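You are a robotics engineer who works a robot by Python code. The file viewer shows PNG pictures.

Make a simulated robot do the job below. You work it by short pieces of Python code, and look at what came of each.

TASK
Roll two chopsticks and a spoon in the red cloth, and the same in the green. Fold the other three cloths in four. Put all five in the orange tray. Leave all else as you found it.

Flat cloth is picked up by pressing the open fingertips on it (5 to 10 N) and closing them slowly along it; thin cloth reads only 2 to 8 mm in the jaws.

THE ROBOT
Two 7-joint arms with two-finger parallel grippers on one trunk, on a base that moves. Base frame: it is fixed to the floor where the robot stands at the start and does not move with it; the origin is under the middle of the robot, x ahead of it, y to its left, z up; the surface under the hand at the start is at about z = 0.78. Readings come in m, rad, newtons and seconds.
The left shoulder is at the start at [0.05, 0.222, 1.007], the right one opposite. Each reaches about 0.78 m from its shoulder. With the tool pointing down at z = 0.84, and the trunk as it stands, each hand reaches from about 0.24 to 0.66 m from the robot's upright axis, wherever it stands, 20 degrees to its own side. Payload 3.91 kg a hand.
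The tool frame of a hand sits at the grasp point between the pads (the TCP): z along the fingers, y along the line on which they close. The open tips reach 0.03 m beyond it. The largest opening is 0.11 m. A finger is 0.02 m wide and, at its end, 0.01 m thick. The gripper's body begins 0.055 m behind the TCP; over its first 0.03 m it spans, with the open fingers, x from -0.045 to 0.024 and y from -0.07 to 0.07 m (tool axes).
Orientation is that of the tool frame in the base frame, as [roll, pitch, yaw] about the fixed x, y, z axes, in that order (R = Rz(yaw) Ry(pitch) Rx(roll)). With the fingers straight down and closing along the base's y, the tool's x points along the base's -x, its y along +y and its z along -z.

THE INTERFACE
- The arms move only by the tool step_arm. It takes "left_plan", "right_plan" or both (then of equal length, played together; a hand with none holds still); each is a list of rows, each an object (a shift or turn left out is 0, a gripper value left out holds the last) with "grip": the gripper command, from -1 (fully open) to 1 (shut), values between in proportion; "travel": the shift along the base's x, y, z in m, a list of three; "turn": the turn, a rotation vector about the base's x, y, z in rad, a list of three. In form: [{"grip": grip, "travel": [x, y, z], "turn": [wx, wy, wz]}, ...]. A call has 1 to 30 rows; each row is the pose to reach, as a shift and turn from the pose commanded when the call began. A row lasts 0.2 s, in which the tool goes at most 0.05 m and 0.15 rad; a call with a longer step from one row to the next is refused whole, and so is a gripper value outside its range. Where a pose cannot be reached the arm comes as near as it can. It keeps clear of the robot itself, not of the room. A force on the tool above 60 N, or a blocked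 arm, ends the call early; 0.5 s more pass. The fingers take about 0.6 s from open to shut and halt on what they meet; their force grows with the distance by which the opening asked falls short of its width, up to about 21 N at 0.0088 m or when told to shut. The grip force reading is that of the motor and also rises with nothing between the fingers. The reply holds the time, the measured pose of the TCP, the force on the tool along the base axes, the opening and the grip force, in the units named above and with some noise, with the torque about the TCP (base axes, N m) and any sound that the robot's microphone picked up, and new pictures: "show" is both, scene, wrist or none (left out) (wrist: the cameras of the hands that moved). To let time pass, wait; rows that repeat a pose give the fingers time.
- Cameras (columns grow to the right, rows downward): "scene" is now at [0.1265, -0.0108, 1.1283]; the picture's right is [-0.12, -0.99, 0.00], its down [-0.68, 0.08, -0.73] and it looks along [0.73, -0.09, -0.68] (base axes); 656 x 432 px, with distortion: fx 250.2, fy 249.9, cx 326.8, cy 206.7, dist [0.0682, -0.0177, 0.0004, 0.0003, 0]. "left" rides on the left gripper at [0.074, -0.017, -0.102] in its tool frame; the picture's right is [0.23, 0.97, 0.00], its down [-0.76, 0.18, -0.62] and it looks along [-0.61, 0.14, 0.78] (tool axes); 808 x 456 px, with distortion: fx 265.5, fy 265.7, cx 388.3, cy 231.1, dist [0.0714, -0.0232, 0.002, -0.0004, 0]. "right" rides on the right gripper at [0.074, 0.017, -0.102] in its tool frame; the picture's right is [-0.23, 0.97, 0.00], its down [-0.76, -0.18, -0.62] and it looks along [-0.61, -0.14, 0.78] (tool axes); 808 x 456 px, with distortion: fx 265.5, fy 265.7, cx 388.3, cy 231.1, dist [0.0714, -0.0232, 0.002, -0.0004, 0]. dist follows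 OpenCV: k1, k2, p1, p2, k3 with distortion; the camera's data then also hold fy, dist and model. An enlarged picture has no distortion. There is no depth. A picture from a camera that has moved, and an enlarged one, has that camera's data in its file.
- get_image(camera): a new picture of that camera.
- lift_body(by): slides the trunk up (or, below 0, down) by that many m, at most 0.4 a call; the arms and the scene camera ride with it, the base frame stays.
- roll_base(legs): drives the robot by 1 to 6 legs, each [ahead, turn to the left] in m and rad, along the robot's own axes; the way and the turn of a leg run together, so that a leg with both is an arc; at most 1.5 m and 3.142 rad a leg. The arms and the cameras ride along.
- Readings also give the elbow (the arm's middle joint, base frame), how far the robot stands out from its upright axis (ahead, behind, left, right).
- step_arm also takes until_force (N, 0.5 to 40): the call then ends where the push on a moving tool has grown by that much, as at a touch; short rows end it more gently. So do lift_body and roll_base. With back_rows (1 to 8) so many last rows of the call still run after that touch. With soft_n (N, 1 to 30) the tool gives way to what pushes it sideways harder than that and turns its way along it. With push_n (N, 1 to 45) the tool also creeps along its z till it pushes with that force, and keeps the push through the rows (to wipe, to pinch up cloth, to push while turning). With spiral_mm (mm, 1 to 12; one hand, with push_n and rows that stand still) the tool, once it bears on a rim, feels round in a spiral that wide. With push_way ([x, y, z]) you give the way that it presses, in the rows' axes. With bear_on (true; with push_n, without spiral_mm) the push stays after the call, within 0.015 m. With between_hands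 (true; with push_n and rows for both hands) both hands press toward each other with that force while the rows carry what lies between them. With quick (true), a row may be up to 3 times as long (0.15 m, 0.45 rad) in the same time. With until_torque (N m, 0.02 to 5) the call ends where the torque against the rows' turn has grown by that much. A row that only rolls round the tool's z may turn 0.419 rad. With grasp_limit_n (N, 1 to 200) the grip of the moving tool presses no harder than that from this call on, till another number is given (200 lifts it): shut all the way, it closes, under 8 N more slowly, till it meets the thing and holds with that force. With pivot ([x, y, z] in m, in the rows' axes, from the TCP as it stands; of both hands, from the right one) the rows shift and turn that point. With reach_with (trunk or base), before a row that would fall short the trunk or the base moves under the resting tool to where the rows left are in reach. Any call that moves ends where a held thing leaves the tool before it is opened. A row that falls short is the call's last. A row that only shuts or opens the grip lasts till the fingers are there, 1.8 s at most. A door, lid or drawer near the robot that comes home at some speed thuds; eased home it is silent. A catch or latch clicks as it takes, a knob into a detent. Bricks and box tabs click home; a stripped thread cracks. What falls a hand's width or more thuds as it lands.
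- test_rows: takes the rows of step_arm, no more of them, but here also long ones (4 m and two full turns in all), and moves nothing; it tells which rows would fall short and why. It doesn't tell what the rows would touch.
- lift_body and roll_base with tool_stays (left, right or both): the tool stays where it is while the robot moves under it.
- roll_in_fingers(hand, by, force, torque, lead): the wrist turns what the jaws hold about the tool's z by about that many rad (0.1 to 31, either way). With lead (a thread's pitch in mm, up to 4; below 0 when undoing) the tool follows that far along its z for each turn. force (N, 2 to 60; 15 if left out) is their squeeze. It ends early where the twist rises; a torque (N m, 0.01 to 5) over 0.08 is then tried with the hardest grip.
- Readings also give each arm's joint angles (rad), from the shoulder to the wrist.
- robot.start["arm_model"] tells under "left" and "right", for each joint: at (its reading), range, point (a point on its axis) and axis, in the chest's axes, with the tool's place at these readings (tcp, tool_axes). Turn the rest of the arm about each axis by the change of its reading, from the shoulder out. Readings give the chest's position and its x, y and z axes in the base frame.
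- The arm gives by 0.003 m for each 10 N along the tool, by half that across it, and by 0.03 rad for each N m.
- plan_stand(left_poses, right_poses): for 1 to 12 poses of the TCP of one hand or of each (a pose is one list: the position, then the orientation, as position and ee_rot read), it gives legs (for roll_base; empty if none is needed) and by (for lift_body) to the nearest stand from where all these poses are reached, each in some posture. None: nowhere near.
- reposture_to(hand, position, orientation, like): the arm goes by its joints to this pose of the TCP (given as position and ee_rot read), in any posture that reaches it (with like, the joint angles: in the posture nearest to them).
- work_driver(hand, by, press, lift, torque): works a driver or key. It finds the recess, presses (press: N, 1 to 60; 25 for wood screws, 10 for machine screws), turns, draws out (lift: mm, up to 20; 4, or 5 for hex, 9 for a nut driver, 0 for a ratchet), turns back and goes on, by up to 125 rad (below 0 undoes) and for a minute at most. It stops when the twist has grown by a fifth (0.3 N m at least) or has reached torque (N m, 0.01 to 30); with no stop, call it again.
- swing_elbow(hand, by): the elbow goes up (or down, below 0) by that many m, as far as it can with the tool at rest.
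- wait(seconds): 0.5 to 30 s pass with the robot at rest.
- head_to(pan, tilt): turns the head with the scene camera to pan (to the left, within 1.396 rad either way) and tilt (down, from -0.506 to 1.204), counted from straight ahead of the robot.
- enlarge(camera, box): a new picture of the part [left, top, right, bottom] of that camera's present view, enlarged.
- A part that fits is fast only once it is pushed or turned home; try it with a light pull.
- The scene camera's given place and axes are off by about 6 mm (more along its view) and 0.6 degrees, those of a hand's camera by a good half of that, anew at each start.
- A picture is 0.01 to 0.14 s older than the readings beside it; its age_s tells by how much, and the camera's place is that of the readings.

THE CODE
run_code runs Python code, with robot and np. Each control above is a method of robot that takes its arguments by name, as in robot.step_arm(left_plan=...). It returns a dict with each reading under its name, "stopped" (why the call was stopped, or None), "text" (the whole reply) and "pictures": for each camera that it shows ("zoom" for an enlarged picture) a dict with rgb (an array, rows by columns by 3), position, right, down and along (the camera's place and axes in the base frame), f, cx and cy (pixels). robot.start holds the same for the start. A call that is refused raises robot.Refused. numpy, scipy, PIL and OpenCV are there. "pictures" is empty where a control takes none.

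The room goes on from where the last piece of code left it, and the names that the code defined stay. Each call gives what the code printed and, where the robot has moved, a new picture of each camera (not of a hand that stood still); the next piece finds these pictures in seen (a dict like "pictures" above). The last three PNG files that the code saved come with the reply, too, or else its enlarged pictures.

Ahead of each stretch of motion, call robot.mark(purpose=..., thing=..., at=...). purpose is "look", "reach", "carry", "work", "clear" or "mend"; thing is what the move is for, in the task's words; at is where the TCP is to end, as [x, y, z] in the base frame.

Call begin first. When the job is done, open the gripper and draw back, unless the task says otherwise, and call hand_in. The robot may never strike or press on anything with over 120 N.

Request:
begin()

```text
The code runs in /workdir/runs/start0.
clock: 0.0
left_position: [0.4111, 0.2182, 0.9332]
left_ee_rot: [3.142, 0.002, 3.14]
left_wrist_force: [0.0, 0.0, 0.0]
left_torque: [0.0, 0.0, 0.0]
left_opening: 0.11
left_gripper_force: 0.1
left_joint angles: [1.934, 0.904, -1.635, 1.873, -1.29, 1.714, -2.161]
left_elbow: [0.237, 0.444, 1.076]
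right_position: [0.4735, -0.187, 1.0269]
right_ee_rot: [-3.142, 0.0, 3.142]
right_wrist_force: [0.0, 0.0, 0.0]
right_torque: [0.0, 0.0, 0.0]
right_opening: 0.11
right_gripper_force: 0.0
right_joint angles: [2.283, 0.569, -1.972, 1.398, -0.998, 1.693, -2.398]
right_elbow: [0.252, -0.367, 1.171]
trunk travel left (down, up): [-0.249, 0.234]
robot x, y, heading: [0.0004, -0.0033, 0.004]
stands out: [0.52, 0.29, 0.51, 0.44]
chest position: [-0.0, -0.0, 1.0068]
chest axes: [[1.0, 0.0, 0.0], [0.0, 1.0, 0.0], [0.0, 0.0, 1.0]]
head pan, tilt: [-0.124, 0.749]
at 0 s; pictures: scene, right, left
```

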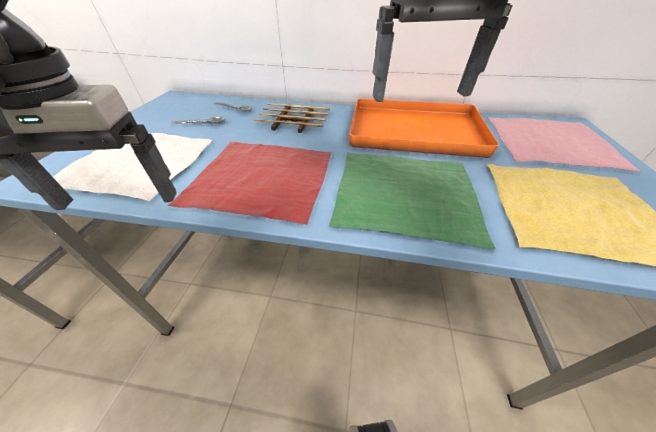

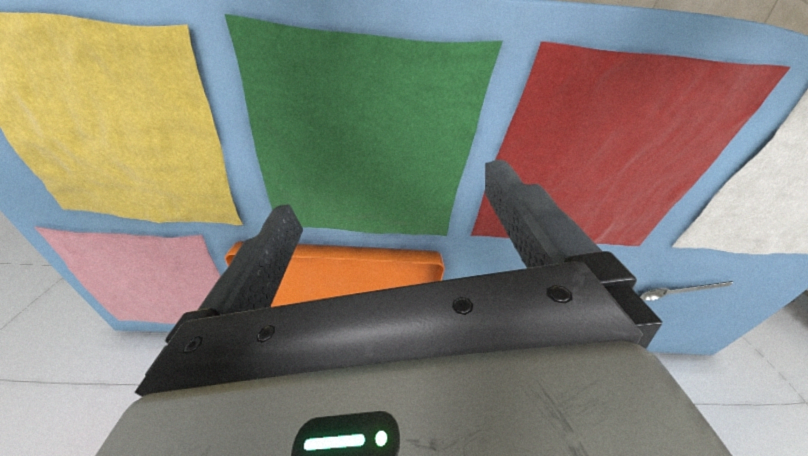

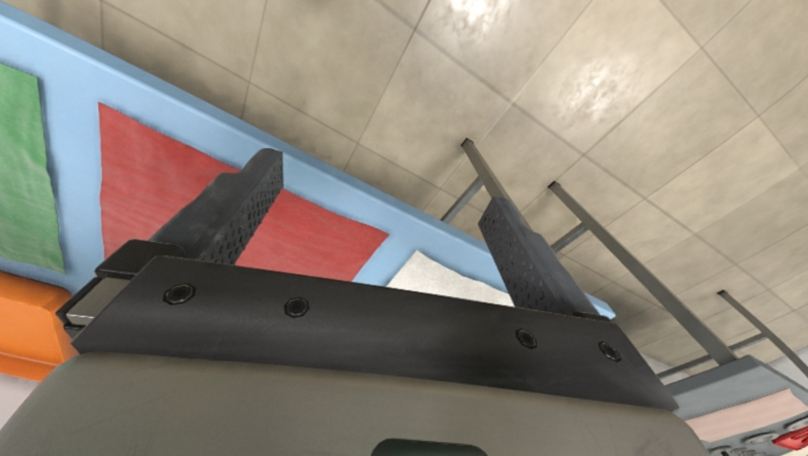

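```python
import json
s=robot.start
for k,v in s.items():
    if k=='pictures':
        for c,p in v.items():
            print(c,{kk:(vv if kk!='rgb' else vv.shape) for kk,vv in p.items()})
    elif k=='text': pass
    else: print(k,v)
from PIL import Image
def save(im,name):
    Image.fromarray(np.asarray(im).astype(np.uint8)).save(name)
r=robot.enlarge(camera='scene',box=[150,80,350,180]); 
r2=robot.enlarge(camera='scene',box=[330,80,530,180]); 
r3=robot.enlarge(camera='scene',box=[150,110,350,250]); 
print({kk:(vv if kk!='rgb' else vv.shape) for kk,vv in r['pictures']['zoom'].items()})
```

```text
stopped None
clock 0.0
left_position [0.4111, 0.2182, 0.9332]
left_ee_rot [3.142, 0.002, 3.14]
left_wrist_force [0.0, 0.0, 0.0]
left_torque [0.0, 0.0, 0.0]
left_opening 0.11
left_gripper_force 0.1
left_joint angles [1.934, 0.904, -1.635, 1.873, -1.29, 1.714, -2.161]
left_elbow [0.237, 0.444, 1.076]
right_position [0.4735, -0.187, 1.0269]
right_ee_rot [-3.142, 0.0, 3.142]
right_wrist_force [0.0, 0.0, 0.0]
right_torque [0.0, 0.0, 0.0]
right_opening 0.11
right_gripper_force 0.0
right_joint angles [2.283, 0.569, -1.972, 1.398, -0.998, 1.693, -2.398]
right_elbow [0.252, -0.367, 1.171]
trunk travel left (down, up) [-0.249, 0.234]
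robot x, y, heading [0.0004, -0.0033, 0.004]
stands out [0.52, 0.29, 0.51, 0.44]
chest position [-0.0, -0.0, 1.0068]
chest axes [[1.0, 0.0, 0.0], [0.0, 1.0, 0.0], [0.0, 0.0, 1.0]]
head pan, tilt [-0.124, 0.749]
scene {'position': array([ 0.1265, -0.0108,  1.1283]), 'right': array([-0.1238, -0.9923,  0.    ]), 'down': array([-0.676 ,  0.0843, -0.732 ]), 'along': array([ 0.7264, -0.0906, -0.6813]), 'f': 250.2, 'cx': 326.8, 'cy': 206.7, 'fy': 249.9, 'dist': array([ 0.0682, -0.0177,  0.0004,  0.0003,  0.    ]), 'model': 'radial', 'age_s': 0.123, 'rgb': (432, 656, 3)}
right {'position': array([ 0.3995, -0.169 ,  1.1283]), 'right': array([ 0.2268,  0.974 , -0.    ]), 'down': array([ 0.7616, -0.1773,  0.6233]), 'along': array([ 0.6072, -0.1413, -0.782 ]), 'f': 265.5, 'cx': 388.3, 'cy': 231.1, 'fy': 265.7, 'dist': array([ 0.0714, -0.0232,  0.002 , -0.0004,  0.    ]), 'model': 'radial', 'age_s': 0.112, 'rgb': (456, 808, 3)}
left {'position': array([0.3369, 0.2014, 1.0349]), 'right': array([-2.265e-01,  9.740e-01, -3.000e-04]), 'down': array([0.7608, 0.177 , 0.6244]), 'along': array([ 0.6082,  0.1412, -0.7812]), 'f': 265.5, 'cx': 388.3, 'cy': 231.1, 'fy': 265.7, 'dist': array([ 0.0714, -0.0232,  0.002 , -0.0004,  0.    ]), 'model': 'radial', 'age_s': 0.126, 'rgb': (456, 808, 3)}
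arm_model {'left': {'at': [1.93382, 0.9046, -1.63502, 1.87361, -1.29067, 1.71374, -2.16124], 'range': [[-1.15192, 2.96706], [-0.40143, 2.56563], [-2.56563, 2.56563], [0.03491, 2.51327], [-2.86234, 2.86234], [-2.00713, 2.00713], [-3.00197, 3.00197]], 'point': [[0.05, 0.1578, 0.0], [0.05, 0.2222, 0.0], [0.1016, 0.2924, 0.0196], [0.237, 0.4439, 0.0697], [0.3032, 0.3794, 0.0884], [0.4109, 0.2182, 0.1164], [0.4109, 0.2182, 0.0614]], 'axis': [[0.0, -1.0, 0.0], [-0.3551, 0.0, 0.9348], [-0.5777, -0.7862, -0.2194], [0.3072, 0.0396, -0.9508], [-0.5496, 0.823, -0.1433], [0.8315, 0.5555, 0.0011], [-0.0013, 0.0001, 1.0]], 'slides': [False, False, False, False, False, False, False], 'tcp': [0.4111, 0.2182, -0.0736], 'tool_axes': [[-1.0, 0.0016, -0.0013], [0.0016, 1.0, -0.0001], [0.0013, -0.0001, -1.0]]}, 'right': {'at': [2.28237, 0.56898, -1.97222, 1.39818, -0.9992, 1.69297, -2.39843], 'range': [[-1.15192, 2.96706], [-0.40143, 2.56563], [-2.56563, 2.56563], [0.03491, 2.51327], [-2.86234, 2.86234], [-2.00713, 2.00713], [-3.00197, 3.00197]], 'point': [[0.05, -0.1578, 0.0], [0.05, -0.2222, 0.0], [0.107, -0.2703, 0.0491], [0.2525, -0.3671, 0.1643], [0.3303, -0.3185, 0.1862], [0.4734, -0.187, 0.2101], [0.4734, -0.187, 0.1551]], 'axis': [[0.0, -1.0, 0.0], [0.653, 0.0, -0.7574], [0.638, -0.5388, 0.5501], [-0.4416, 0.3292, 0.8346], [0.731, 0.6714, 0.122], [-0.6764, 0.7365, -0.0001], [0.0001, -0.0001, -1.0]], 'slides': [False, False, False, False, False, False, False], 'tcp': [0.4735, -0.187, 0.0201], 'tool_axes': [[-1.0, 0.0003, -0.0001], [0.0003, 1.0, -0.0001], [0.0001, -0.0001, -1.0]]}}
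{'position': array([ 0.1265, -0.0108,  1.1283]), 'right': array([-0.1238, -0.9923,  0.    ]), 'down': array([-0.676 ,  0.0843, -0.732 ]), 'along': array([ 0.7264, -0.0906, -0.6813]), 'f': 840.9, 'cx': 577.9, 'cy': 472.2, 'age_s': 0.123, 'rgb': (437, 656, 3)}
at 0 s; pictures: 002_zoom.png, 003_zoom.png, 004_zoom.png
```

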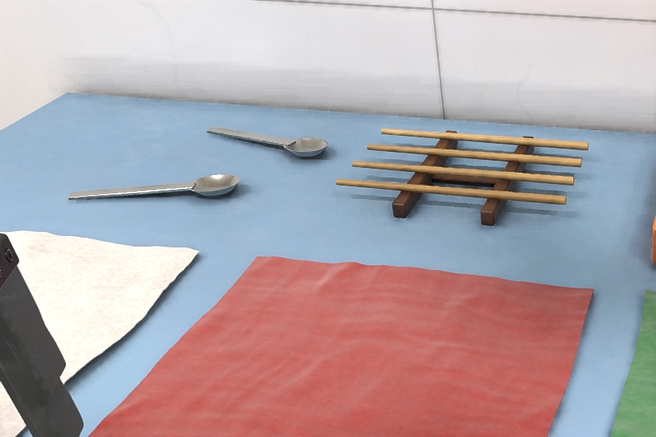

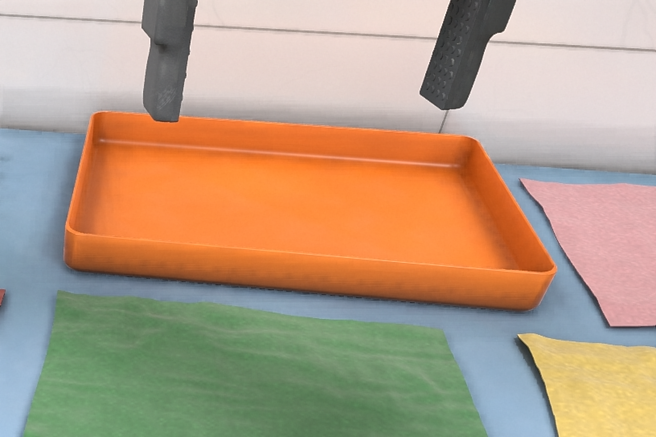

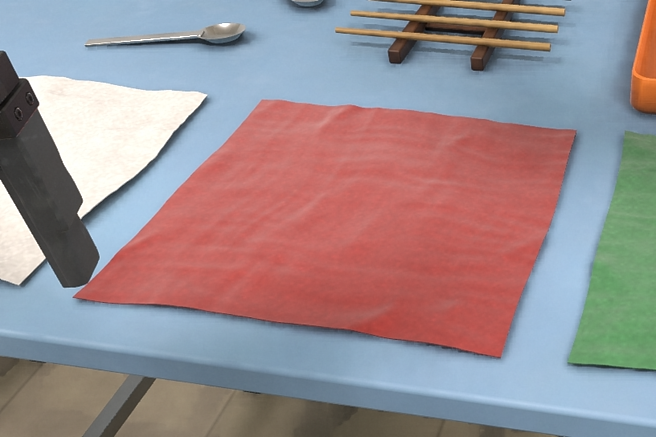

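```python
import cv2
from PIL import Image, ImageDraw
def proj(p,P):
    P=np.asarray(P,float); sh=P.shape[:-1]; P=P.reshape(-1,3)-p['position']
    x=P@p['right']; y=P@p['down']; z=P@p['along']
    zz=np.where(z>1e-3,z,np.nan)
    a=x/zz;b=y/zz
    if 'dist' in p and p['dist'] is not None:
        k1,k2,p1,p2,k3=p['dist']; r2=a*a+b*b
        bad=r2>3.2
        rad=1+k1*r2+k2*r2**2+k3*r2**3
        a,b=a*rad+2*p1*a*b+p2*(r2+2*a*a), b*rad+p1*(r2+2*b*b)+2*p2*a*b
        a=np.where(bad,np.nan,a)
    return np.stack([p['f']*a+p['cx'],p.get('fy',p['f'])*b+p['cy']],-1).reshape(sh+(2,))
def ray(p,u,v):
    a=(u-p['cx'])/p['f']; b=(v-p['cy'])/p.get('fy',p['f'])
    if 'dist' in p and p['dist'] is not None:
        k1,k2,p1,p2,k3=p['dist']; a0,b0=a,b
        for i in range(40):
            r2=a*a+b*b; rad=1+k1*r2+k2*r2**2+k3*r2**3
            a,b=(a0-(2*p1*a*b+p2*(r2+2*a*a)))/rad,(b0-(p1*(r2+2*b*b)+2*p2*a*b))/rad
    d=a*np.asarray(p['right'])+b*np.asarray(p['down'])+np.asarray(p['along'])
    return d/np.linalg.norm(d)
def bp(p,u,v,z):
    d=ray(p,u,v); o=np.asarray(p['position']); return o+d*(z-o[2])/d[2]
def tri(obs):
    A=np.zeros((3,3));b=np.zeros(3)
    for p,u,v in obs:
        d=ray(p,u,v);M=np.eye(3)-np.outer(d,d);A+=M;b+=M@p['position']
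    X=np.linalg.solve(A,b)
    res=[np.linalg.norm(np.cross(X-p['position'],ray(p,u,v))) for p,u,v in obs]
    return X,np.round(res,4)
def ortho(p,xr,yr,z,res=0.001,grid=0.05,name=None,marks=None):
    # up = +x, left = +y
    xs=np.arange(xr[1],xr[0],-res); ys=np.arange(yr[1],yr[0],-res)
    X,Y=np.meshgrid(xs,ys,indexing='ij')
    uv=proj(p,np.stack([X,Y,np.full_like(X,z)],-1))
    uv=np.nan_to_num(uv,nan=-10).astype(np.float32)
    im=cv2.remap(np.ascontiguousarray(p['rgb']).astype(np.uint8),uv[...,0],uv[...,1],cv2.INTER_CUBIC)
    if grid:
        ov=im.copy()
        for x in np.arange(np.ceil(xr[0]/grid)*grid,xr[1],grid):
            r=int(round((xr[1]-x)/res)); cv2.line(ov,(0,r),(im.shape[1],r),(0,0,0),1)
        for y in np.arange(np.ceil(yr[0]/grid)*grid,yr[1],grid):
            c=int(round((yr[1]-y)/res)); cv2.line(ov,(c,0),(c,im.shape[0]),(0,0,0),1)
        im=cv2.addWeighted(ov,0.25,im,0.75,0)
        for x in np.arange(np.ceil(xr[0]/grid)*grid,xr[1],grid):
            r=int(round((xr[1]-x)/res)); cv2.putText(im,'%.2f'%x,(2,r-2),0,0.38,(0,0,255),1)
        for y in np.arange(np.ceil(yr[0]/grid)*grid,yr[1],grid):
            c=int(round((yr[1]-y)/res)); cv2.putText(im,'%.2f'%y,(c+1,10),0,0.35,(0,0,255),1)
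    if marks is not None:
        for m in marks:
            cv2.circle(im,(int(round((yr[1]-m[1])/res)),int(round((xr[1]-m[0])/res))),3,(255,0,255),-1)
    if name: save(im,name)
    return im
S0=robot.start['pictures']
ortho(S0['scene'],(0.25,1.05),(-0.95,0.8),0.78,0.00125,0.1,'o1.png')
ortho(S0['right'],(0.25,1.05),(-0.95,0.8),0.78,0.00125,0.1,'o2.png')
ortho(S0['left'],(0.25,1.05),(-0.95,0.8),0.78,0.00125,0.1,'o3.png')
for a,b in [((331,226),(501,42)),((494,249),(226,15)),((309,223),(541,42)),((170,205),(789,67)),((347,153),(447,235)),((488,165),(241,224)),((519,247),(188,25)),((331,152),(472,234)),((230,143),(640,244))]:
    print(tri([(S0['scene'],*a),(S0['right'],*b)]))
```

```text
(array([ 0.450111  , -0.05841311,  0.77393052]), array([0.001, 0.001]))
(array([ 0.36512777, -0.33144395,  0.7708019 ]), array([0.0011, 0.0011]))
(array([ 0.46046224, -0.01772837,  0.77615474]), array([0.0001, 0.0001]))
(array([0.54616196, 0.25768009, 0.77532325]), array([0.0012, 0.0012]))
(array([ 0.70293591, -0.13690448,  0.77726986]), array([0.0001, 0.0001]))
(array([ 0.60453656, -0.46672803,  0.77407825]), array([0.0019, 0.0019]))
(array([ 0.36392574, -0.3741044 ,  0.77175926]), array([0.0015, 0.0015]))
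(array([ 0.70940913, -0.09539501,  0.77898835]), array([0.0008, 0.0008]))
(array([0.80052401, 0.17966433, 0.77252534]), array([0.0008, 0.0008]))
at 0 s; pictures: o1.png, o2.png, o3.png
```

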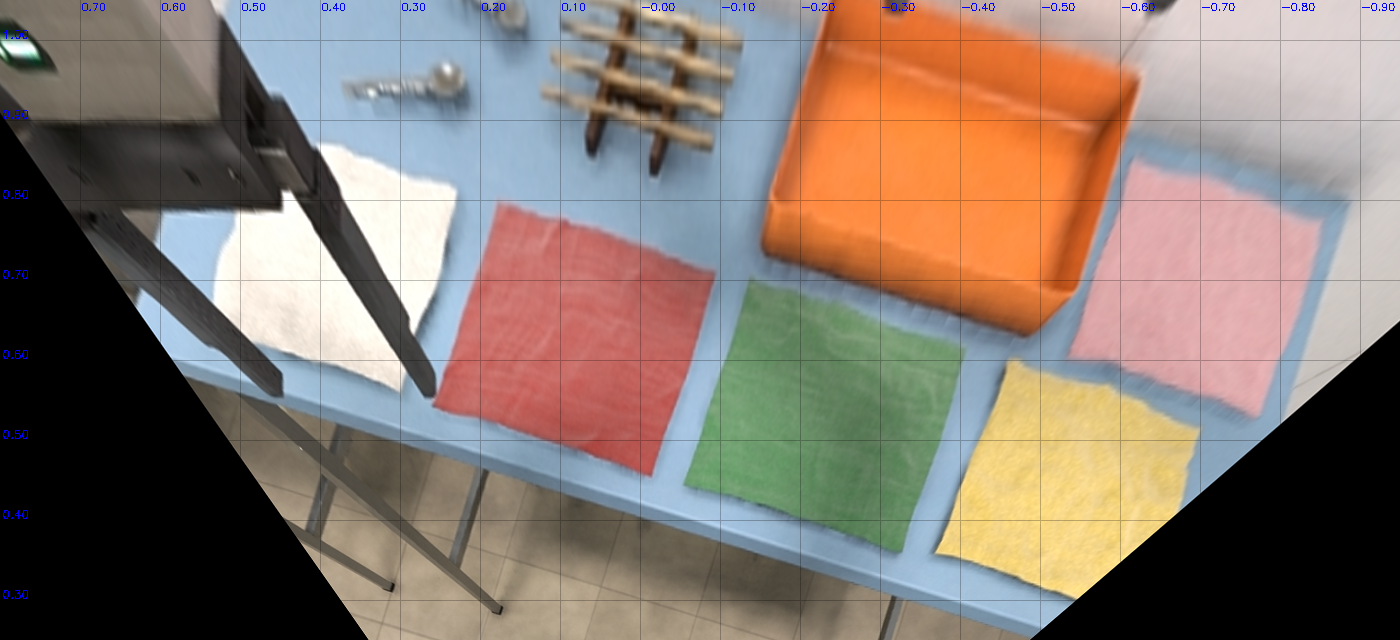

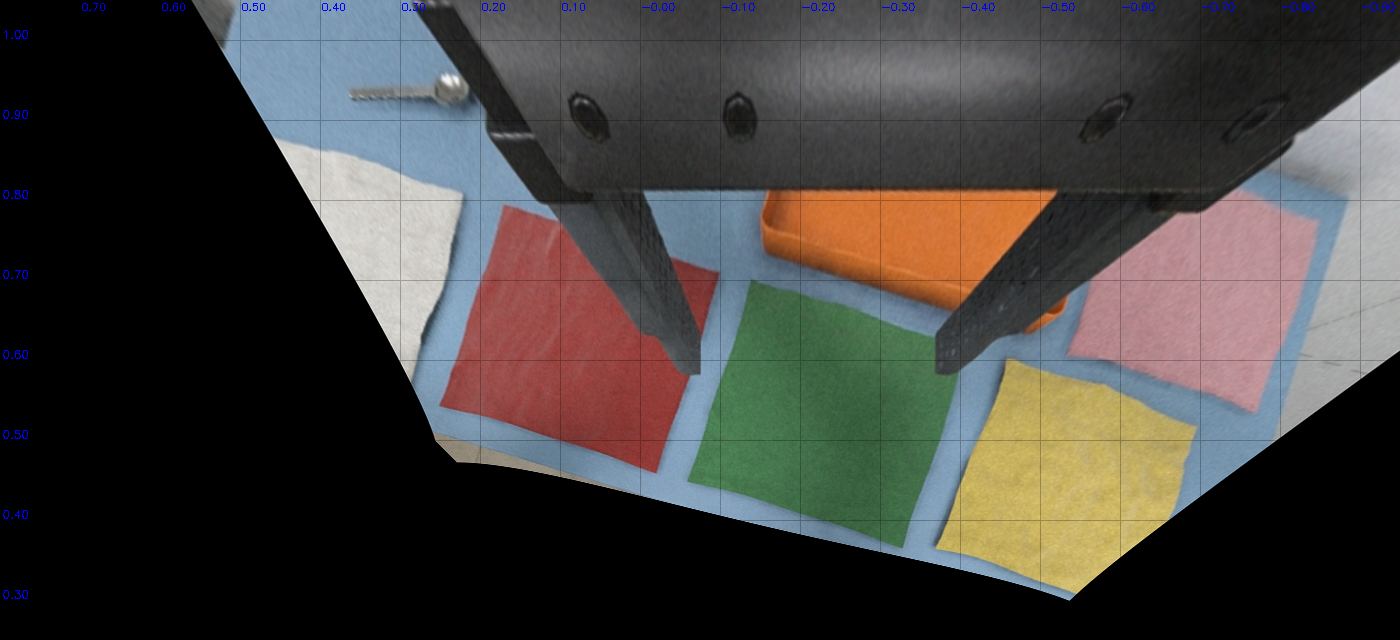

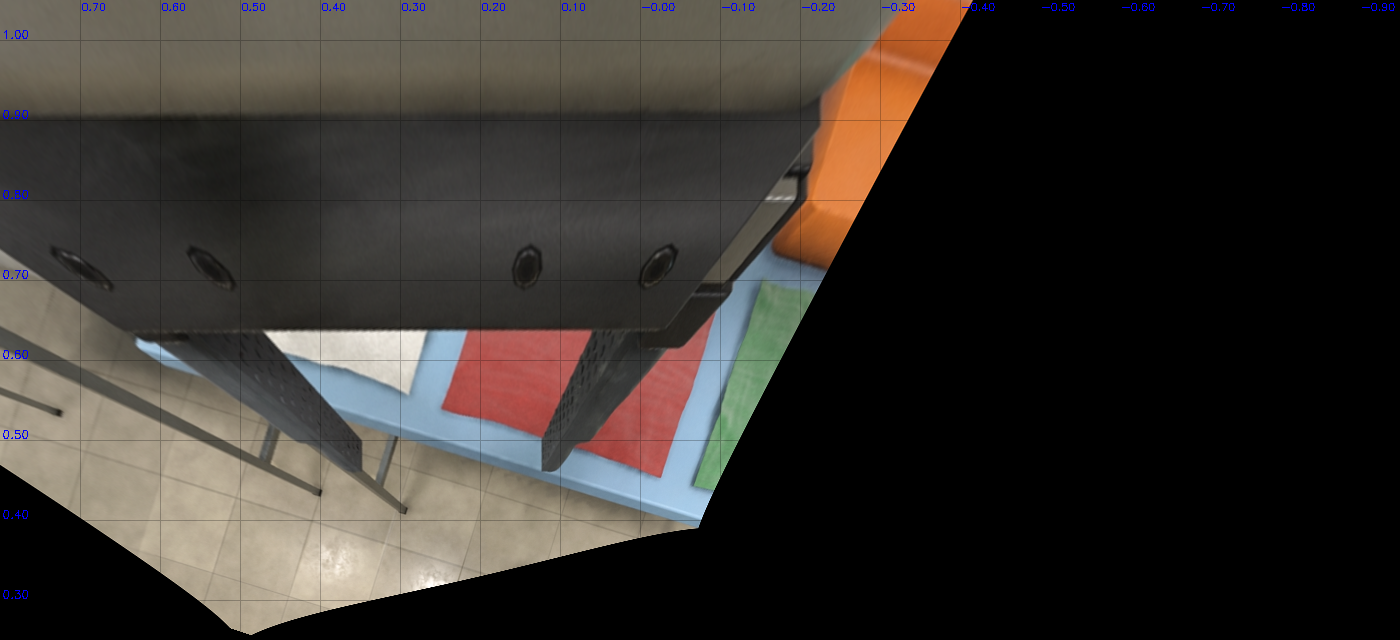

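```python
ZT=0.775
sc=S0['scene']
# table edge
e=[bp(sc,*q,ZT) for q in [(60,208),(170,221),(320,240),(500,266),(640,288)]]
print(np.round(e,3))
TH=-0.300
def setframe(th):
    global TH,EU,EV,RT
    TH=th;EU=np.array([np.cos(th),np.sin(th),0]);EV=np.array([-np.sin(th),np.cos(th),0]);RT=np.array([EU,EV,[0,0,1]]).T
setframe(TH)
def T2B(p): return RT@np.asarray(p,float)
def B2T(p): return RT.T@np.asarray(p,float)
def tcam(p):
    q=dict(p)
    for k in ['position','right','down','along']: q[k]=B2T(p[k])
    return q
ortho(tcam(sc),(0.35,1.1),(-0.7,0.9),ZT,0.00115,0.05,'o1.png')
z1=robot.enlarge(camera='scene',box=[245,85,345,145])['pictures']['zoom']
z2=robot.enlarge(camera='scene',box=[160,85,260,145])['pictures']['zoom']
save(cv2.resize(z1['rgb'],None,fx=2,fy=2,interpolation=cv2.INTER_CUBIC),'z1.png');save(cv2.resize(z2['rgb'],None,fx=2,fy=2,interpolation=cv2.INTER_CUBIC),'z2.png')
```

```text
[[ 0.565  0.462  0.775]
 [ 0.501  0.245  0.775]
 [ 0.417 -0.035  0.775]
 [ 0.329 -0.318  0.775]
 [ 0.273 -0.492  0.775]]
at 0 s; pictures: o1.png, z1.png, z2.png
```

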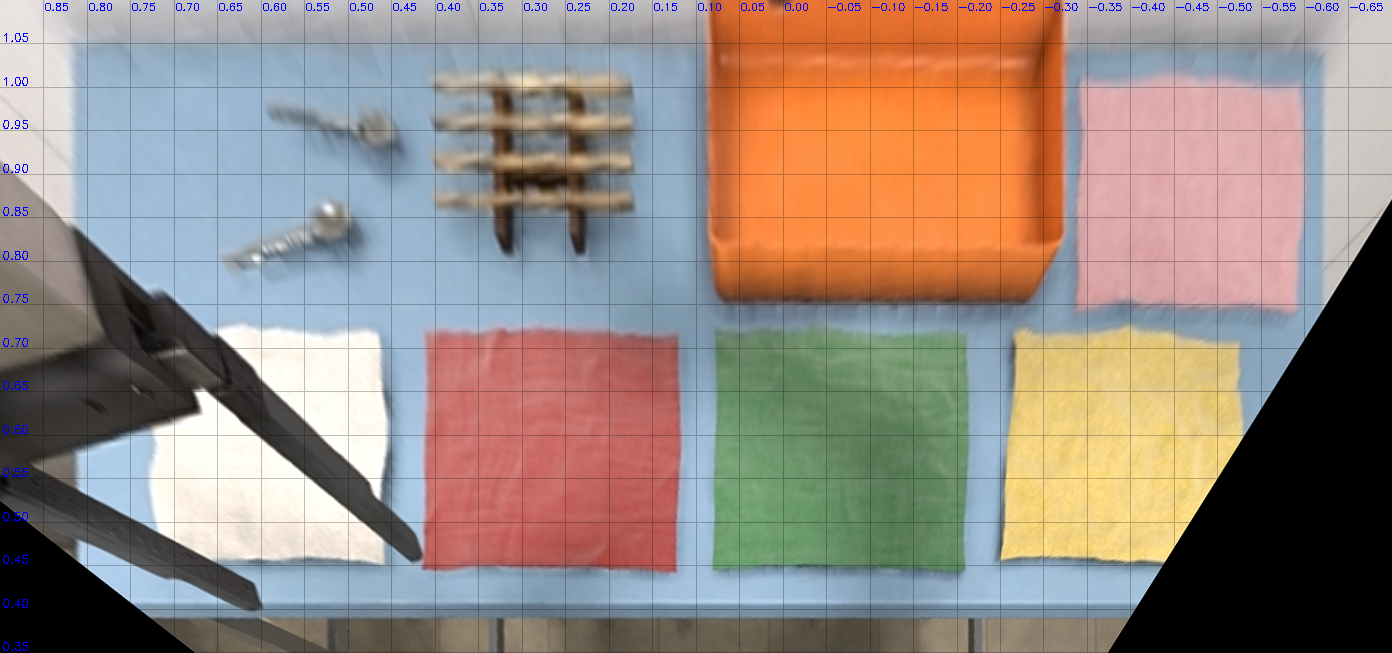

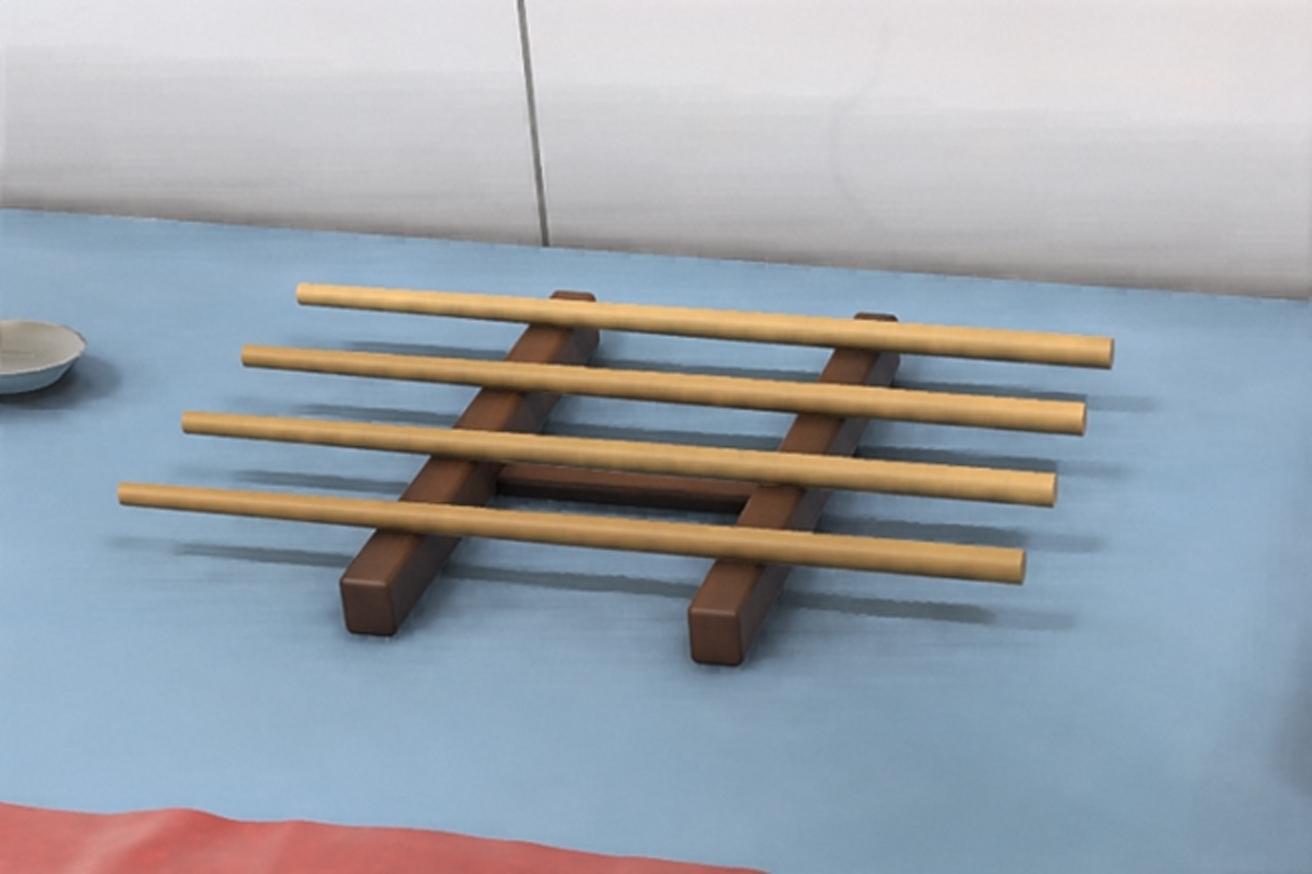

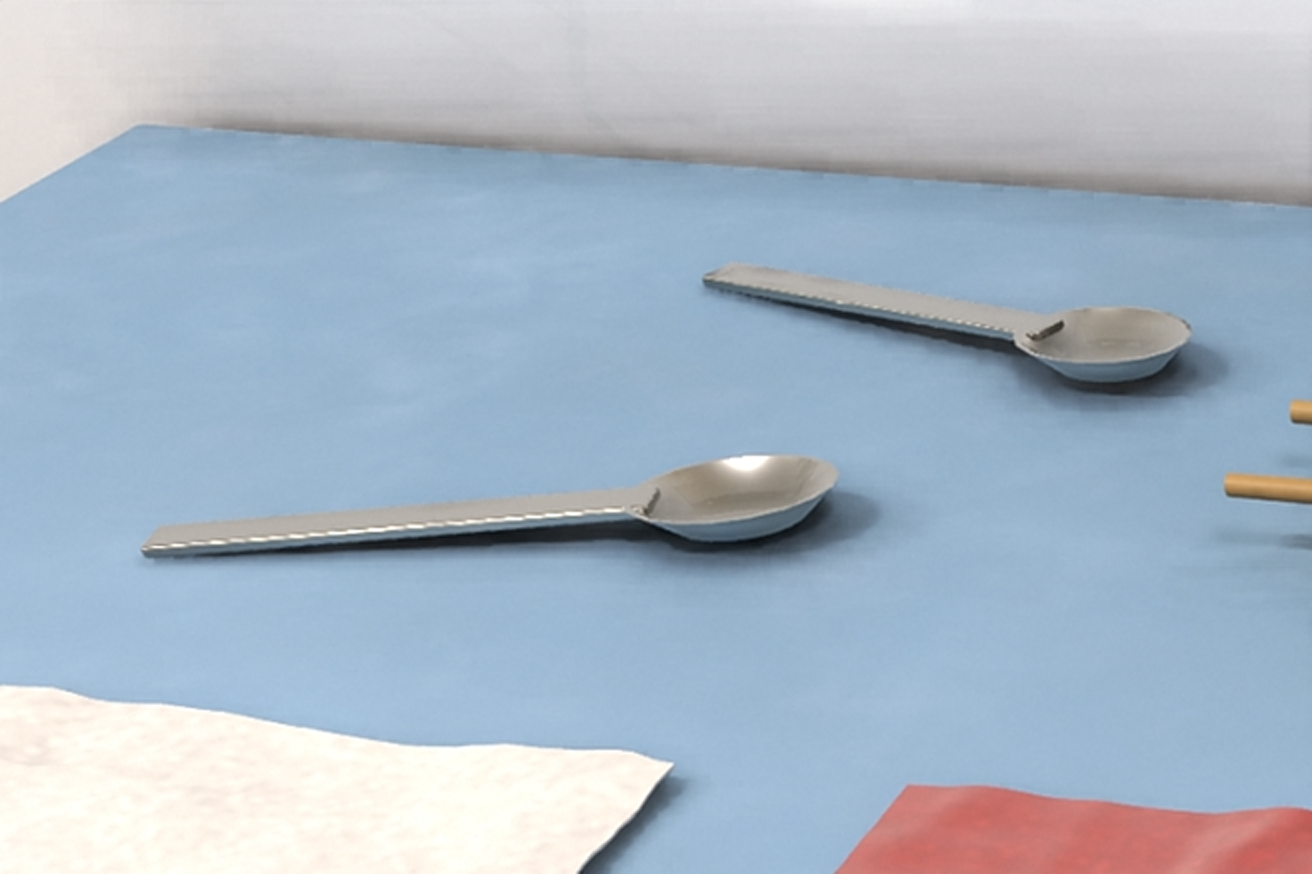

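```python
for q in [(165,335),(515,407),(62,328),(375,425)]:
    print(q,np.round(B2T(bp(sc,*q,0.0)),3))
robot.mark(purpose='look',thing='table legs and edge',at=[0.4111,0.2182,0.9332])
r=robot.head_to(pan=-0.05,tilt=1.1)
print(r['text'])
p=r['pictures']['scene'];print({k:v for k,v in p.items() if k!='rgb'})
save(cv2.resize(p['rgb'],None,fx=2,fy=2,interpolation=cv2.INTER_CUBIC),'z1.png')
```

```text
(165, 335) [0.426 0.766 0.   ]
(515, 407) [ 0.43  -0.579  0.   ]
(62, 328) [0.388 1.203 0.   ]
(375, 425) [ 0.29  -0.107  0.   ]
clock: 1.2
left_position: [0.4111, 0.2182, 0.9332]
left_ee_rot: [3.142, 0.002, 3.14]
left_wrist_force: [-0.1, 0.0, 0.1]
left_torque: [0.01, -0.01, -0.01]
left_opening: 0.11
left_gripper_force: 0.0
left_joint angles: [1.934, 0.904, -1.635, 1.873, -1.292, 1.714, -2.161]
left_elbow: [0.237, 0.444, 1.076]
right_position: [0.4735, -0.187, 1.0269]
right_ee_rot: [-3.142, 0.0, 3.142]
right_wrist_force: [0.1, 0.0, 0.0]
right_torque: [-0.01, 0.03, -0.01]
right_opening: 0.11
right_gripper_force: 0.2
right_joint angles: [2.283, 0.569, -1.972, 1.398, -0.998, 1.693, -2.398]
right_elbow: [0.252, -0.367, 1.171]
trunk travel left (down, up): [-0.249, 0.234]
robot x, y, heading: [0.0004, -0.0033, 0.004]
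stands out: [0.52, 0.29, 0.51, 0.44]
chest position: [-0.0, -0.0, 1.0068]
chest axes: [[1.0, 0.0, 0.0], [0.0, 1.0, 0.0], [0.0, 0.0, 1.0]]
head pan, tilt: [-0.052, 1.098]
{'position': array([ 0.1059, -0.0034,  1.1014]), 'right': array([-0.0521, -0.9986,  0.    ]), 'down': array([-0.8889,  0.0464, -0.4558]), 'along': array([ 0.4552, -0.0238, -0.8901]), 'f': 250.2, 'cx': 326.8, 'cy': 206.7, 'fy': 249.9, 'dist': array([ 0.0682, -0.0177,  0.0004,  0.0003,  0.    ]), 'model': 'radial', 'age_s': 0.124}
at 1 s; pictures: scene, z1.png
```

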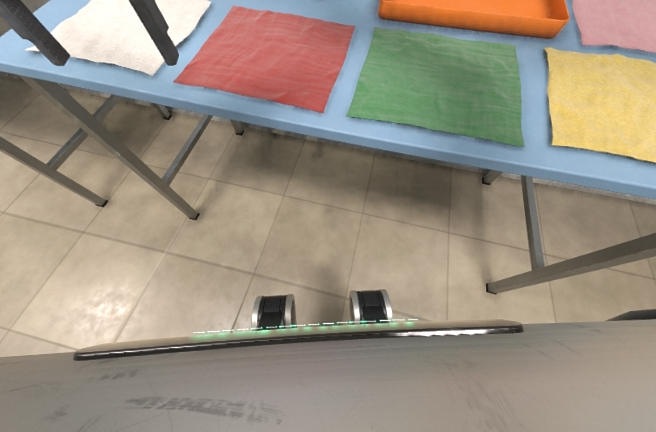

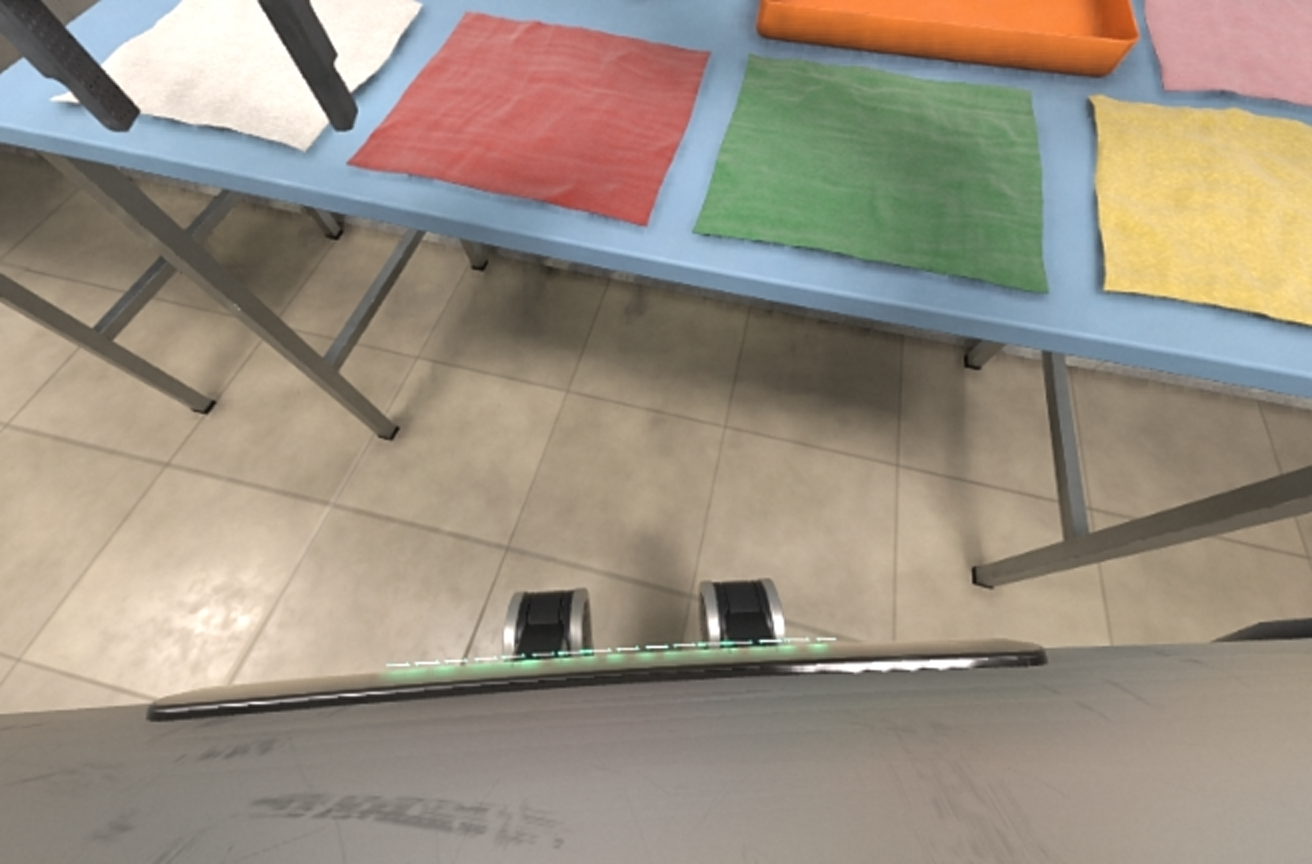

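```python
from scipy.spatial.transform import Rotation as Rot
LAST=r
def rpy2R(e): return Rot.from_euler('xyz',e).as_matrix()
def R2rpy(R): return Rot.from_matrix(R).as_euler('xyz')
RD=np.array([[-1,0,0],[0,1,0],[0,0,-1.]])
def ori(yaw=0,lean_u=0,lean_v=0):
    """tool rotation in base axes; yaw (deg) about z from 'closing along v'; lean_u>0: tips point to +u; lean_v>0: tips point to +v"""
    R=Rot.from_euler('y',-lean_u,degrees=True).as_matrix()@Rot.from_euler('x',lean_v,degrees=True).as_matrix()@Rot.from_euler('z',yaw,degrees=True).as_matrix()@RD
    return RT@R
def pose(p,R): return [float(x) for x in list(T2B(p))+list(R2rpy(R))]
for u in [0.85,0.9,0.93,0.96,1.0,1.03]:
    try:
        q=robot.plan_stand(right_poses=[pose([u,0.265,0.83],ori(90))],left_poses=[pose([u,0.53,0.81],ori(-90))])
        print(u,q['text'])
    except Exception as ex: print(u,ex)
```

```text
0.85 legs: [[0.0, 0.541], [0.4373, 0.0], [0.0, -0.803]]
by: -0.1
0.9 legs: None
by: None
0.93 legs: None
by: None
0.96 legs: None
by: None
1.0 legs: None
by: None
1.03 legs: None
by: None
at 1 s; pictures: scene
```

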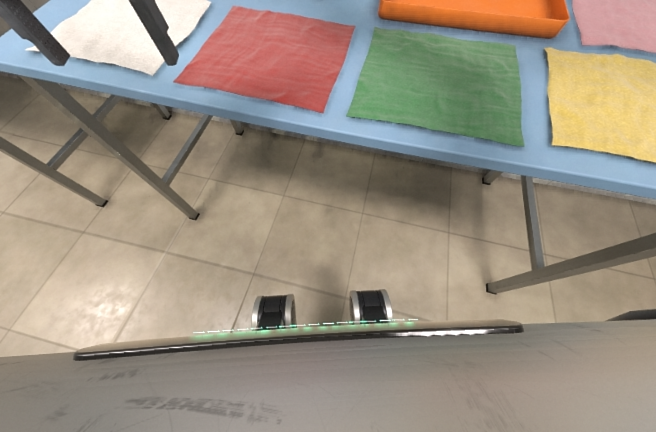

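```python
def sim_legs(legs,st=None):
    x,y,h=st if st is not None else LAST['robot x, y, heading']
    out=[]
    for a,t in legs:
        if abs(t)<1e-6: x+=a*np.cos(h);y+=a*np.sin(h)
        else:
            x+=a/t*(np.sin(h+t)-np.sin(h)); y-=a/t*(np.cos(h+t)-np.cos(h)); h+=t
        q=B2T([x,y,0]); out.append((round(q[0],3),round(q[1],3),round(h-TH,3)))
    return out
for u,v in [(0.8,-0.2),(0.85,-0.2),(0.9,-0.2),(0.93,-0.2),(0.96,-0.2),(1.0,-0.2),(0.9,0.265),(0.93,0.265)]:
    q=robot.plan_stand(right_poses=[pose([u,v,0.83],ori(90))])
    print(u,v,q['legs'],q['by'], sim_legs(q['legs'])[-1] if q['legs'] else None)
AM=robot.start['arm_model']
def fk(hand,q):
    m=AM[hand]; R=np.eye(3); t=np.zeros(3); pts=[];axs=[]
    for i in range(7):
        a=np.array(m['axis'][i]);a/=np.linalg.norm(a);p=np.array(m['point'][i])
        pts.append(R@p+t);axs.append(R@a)
        Ri=Rot.from_rotvec(a*(q[i]-m['at'][i])).as_matrix()
        t=t+R@(p-Ri@p);R=R@Ri
    return R@np.array(m['tcp'])+t, R@np.array(m['tool_axes']).T, np.array(pts),np.array(axs)
for h in ['left','right']:
    q=np.array(AM[h]['at']); 
    for e in [0.035,0.2,0.5,1.0]:
        q[3]=e; P=fk(h,q)[2]; print(h,e,np.linalg.norm(P[5]-P[1]))
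t=robot.test_rows(right_plan=[{'travel':[0,0,-0.1],'turn':[0,0,1.27]}],left_plan=[{'travel':[0,0,0],'turn':[0,0,-1.87]}]);print(t)
t=robot.test_rows(right_plan=[{'travel':[0,0,-0.1],'turn':[0,0,-1.87]}],left_plan=[{'travel':[0,0,0],'turn':[0,0,1.27]}]);print(t)
print(ori(90)[:,0],ori(-90)[:,0])
```

```text
0.8 -0.2 [[0.0, -0.321], [0.2372, 0.0], [0.0, 0.321]] 0.0 (np.float64(0.239), np.float64(-0.007), 0.304)
0.85 -0.2 [[0.0, -0.785], [0.2121, 0.0], [0.0, 1.309]] 0.0 (np.float64(0.189), np.float64(-0.101), 0.828)
0.9 -0.2 [[0.0, -0.983], [0.2704, 0.0], [0.0, 2.03]] 0.0 (np.float64(0.212), np.float64(-0.173), 1.351)
0.93 -0.2 [[0.0, -0.983], [0.2704, 0.0], [0.0, 2.03]] 0.0 (np.float64(0.212), np.float64(-0.173), 1.351)
0.96 -0.2 [[0.0, -0.983], [0.2704, 0.0], [0.0, 2.03]] 0.0 (np.float64(0.212), np.float64(-0.173), 1.351)
1.0 -0.2 None None None
0.9 0.265 [[0.0, 0.644], [0.375, 0.0], [0.0, 0.403]] -0.1 (np.float64(0.22), np.float64(0.302), 1.351)
0.93 0.265 [[0.0, 0.644], [0.375, 0.0], [0.0, 0.403]] -0.1 (np.float64(0.22), np.float64(0.302), 1.351)
left 0.035 0.5862629631832859
left 0.2 0.5867211683481774
left 0.5 0.5773477861192853
left 1.0 0.533156653940363
right 0.035 0.5862446335206458
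right 0.2 0.5866933500020531
right 0.5 0.5773032948900509
right 1.0 0.533086925297347
{'stopped': None, 'text': 'left hand would fall short: row 1 (row 1: joint 6, 7 at its end (1 is at the shoulder); short by 0.001 m and 0.96 rad; another posture of the arm reaches the last pose; with reach_with the robot looks for a place from which the rows are in reach)\nright hand would fall short: row 1 (row 1: joint 6, 7 at its end (1 is at the shoulder); short by 0.037 m and 0.471 rad; another posture of the arm reaches the last pose; with reach_with the robot looks for a place from which the rows are in reach)', 'left hand would fall short': 'row 1 (row 1: joint 6, 7 at its end (1 is at the shoulder); short by 0.001 m and 0.96 rad; another posture of the arm reaches the last pose; with reach_with the robot looks for a place from which the rows are in reach)', 'right hand would fall short': 'row 1 (row 1: joint 6, 7 at its end (1 is at the shoulder); short by 0.037 m and 0.471 rad; another posture of the arm reaches the last pose; with reach_with the robot looks for a place from which the rows are in reach)', 'pictures': {}}
{'stopped': None, 'text': 'every row is in reach', 'every row is in reach': '', 'pictures': {}}
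[-0.29552021 -0.95533649  0.        ] [0.29552021 0.95533649 0.        ]
at 1 s; pictures: scene
```

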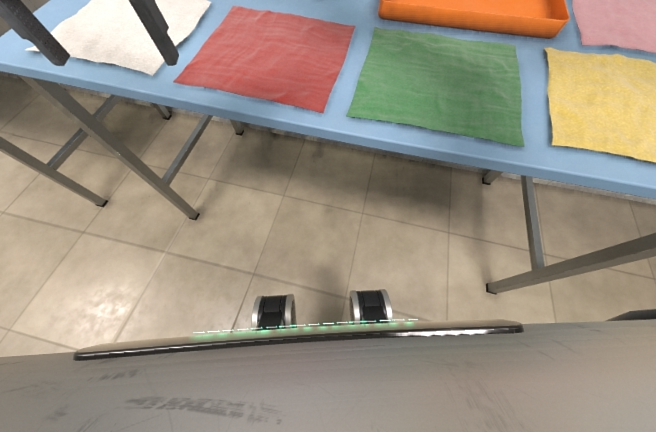

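```python
from scipy.optimize import fsolve
def legs_end(legs,st):
    x,y,h=st
    for a,t in legs:
        if abs(t)<1e-6: x+=a*np.cos(h);y+=a*np.sin(h)
        else:
            x+=a/t*(np.sin(h+t)-np.sin(h)); y-=a/t*(np.cos(h+t)-np.cos(h)); h+=t
    return np.array([x,y,h])
def stand():
    c=np.array(LAST['chest position']);ax=np.array(LAST['chest axes'])
    x,y,h=LAST['robot x, y, heading']; q=B2T([x,y,0]); return np.array([q[0],q[1],h-TH])
st=stand();print(st)
t1=1.25
f=lambda a: (legs_end([[a[0],t1],[a[1],-t1-st[2]]],st)-[0.19,0.28,0])[:2]
a=fsolve(f,[0.2,0.2]);print(a)
legs=[[float(a[0]),t1],[float(a[1]),float(-t1-st[2])],[0.055,0.0]]
print(sim_legs(legs))
e=T2B([0.245,0.28,0])
robot.mark(purpose='reach',thing='chopsticks and spoon',at=[float(x) for x in T2B([0.245+0.411,0.28+0.218,0.933])])
r=robot.roll_base(legs=legs);LAST=r
print(r['text']);print(stand())
sc=r['pictures']['scene']
ortho(tcam(sc),(0.35,1.1),(-0.3,0.85),ZT,0.001,0.05,'o1.png')
```

```text
[ 0.00135735 -0.0030344   0.304     ]
[ 0.49061358 -0.13413683]
[(np.float64(0.276), np.float64(0.365), 1.554), (np.float64(0.19), np.float64(0.28), -0.0), (np.float64(0.245), np.float64(0.28), -0.0)]
clock: 7.9
left_position: [0.4369, 0.5213, 0.933]
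left_ee_rot: [3.142, 0.002, -2.456]
left_wrist_force: [1.1, 0.3, 0.6]
left_torque: [0.1, 0.1, -0.07]
left_opening: 0.11
left_gripper_force: 0.1
left_joint angles: [1.932, 0.906, -1.634, 1.874, -1.292, 1.714, -2.161]
left_elbow: [0.159, 0.585, 1.076]
right_position: [0.7425, 0.2474, 1.0271]
right_ee_rot: [3.142, 0.0, -2.454]
right_wrist_force: [2.5, 2.5, 0.5]
right_torque: [-0.31, 0.18, -0.06]
right_opening: 0.11
right_gripper_force: 0.0
right_joint angles: [2.283, 0.569, -1.97, 1.398, -1.0, 1.695, -2.398]
right_elbow: [0.686, -0.032, 1.171]
trunk travel left (down, up): [-0.249, 0.234]
robot x, y, heading: [0.2593, 0.0914, 0.685]
stands out: [0.52, 0.29, 0.51, 0.44]
chest position: [0.2577, 0.0919, 1.0068]
chest axes: [[0.773, 0.6344, 0.0], [-0.6344, 0.773, 0.0], [0.0, 0.0, 1.0]]
head pan, tilt: [-0.052, 1.098]
stops so far: 1
stopped in leg 1: the robot was blocked (the scanner: something stands in the base's way); the commanded pose is now the measured one
[0.2207082  0.16394614 0.985     ]
at 8 s; pictures: scene, right, left, o1.png
```

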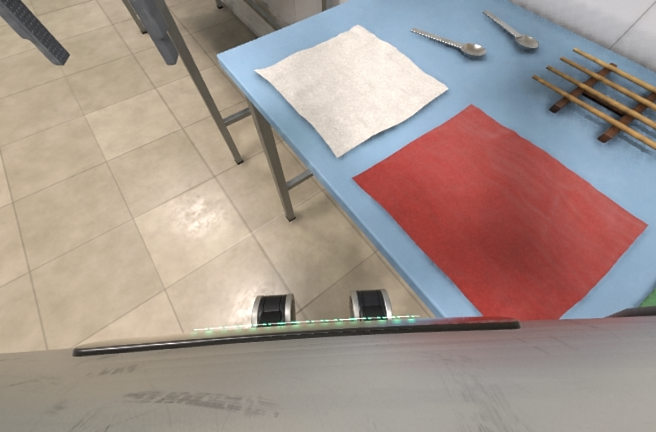

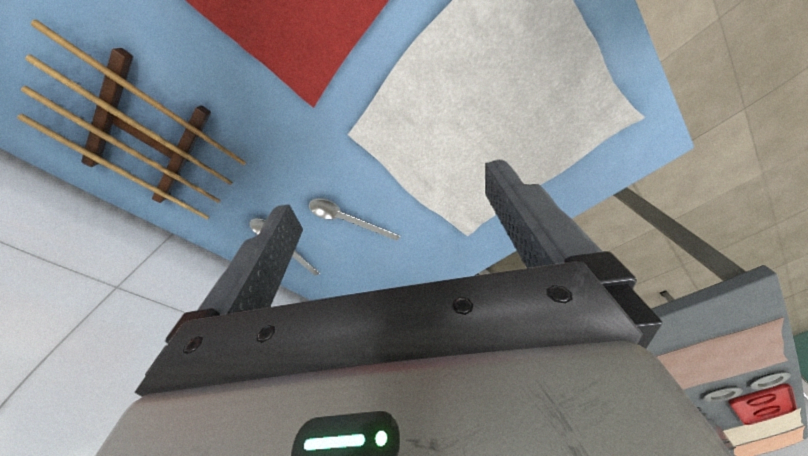

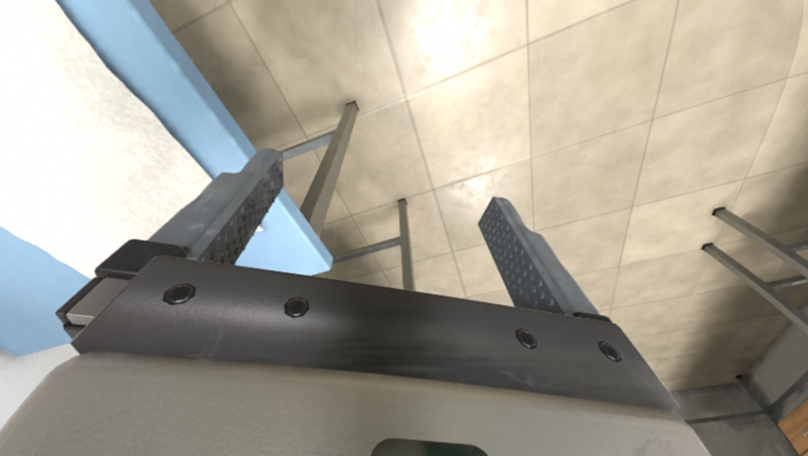

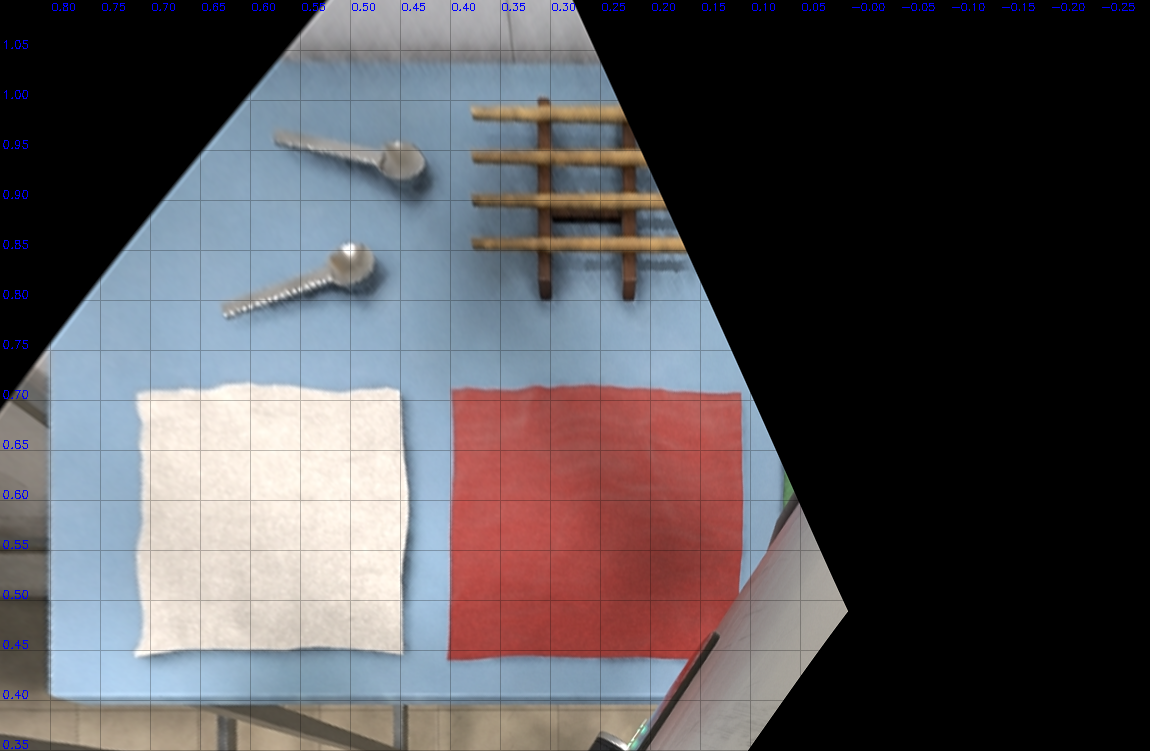

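```python
P1=dict(seen)
def zoom(cam,box,name=None,k=2):
    z=robot.enlarge(camera=cam,box=[int(b) for b in box])['pictures']['zoom']
    z=dict(z)
    if k!=1:
        z['rgb']=cv2.resize(z['rgb'],None,fx=k,fy=k,interpolation=cv2.INTER_CUBIC)
        z['f']*=k; z['cx']=(z['cx']+0.5)*k-0.5; z['cy']=(z['cy']+0.5)*k-0.5
    if name: save(z['rgb'],name)
    return z
za=zoom('right',[10,10,270,230],'z1.png',1.6)
zb=zoom('scene',[520,35,656,150],'z2.png',2)
zc=zoom('scene',[400,0,560,70],'z3.png',2)
print(za['rgb'].shape,zb['rgb'].shape,zc['rgb'].shape)
```

```text
(728, 1293, 3) (874, 1312, 3) (874, 1312, 3)
at 8 s; pictures: z1.png, z2.png, z3.png
```

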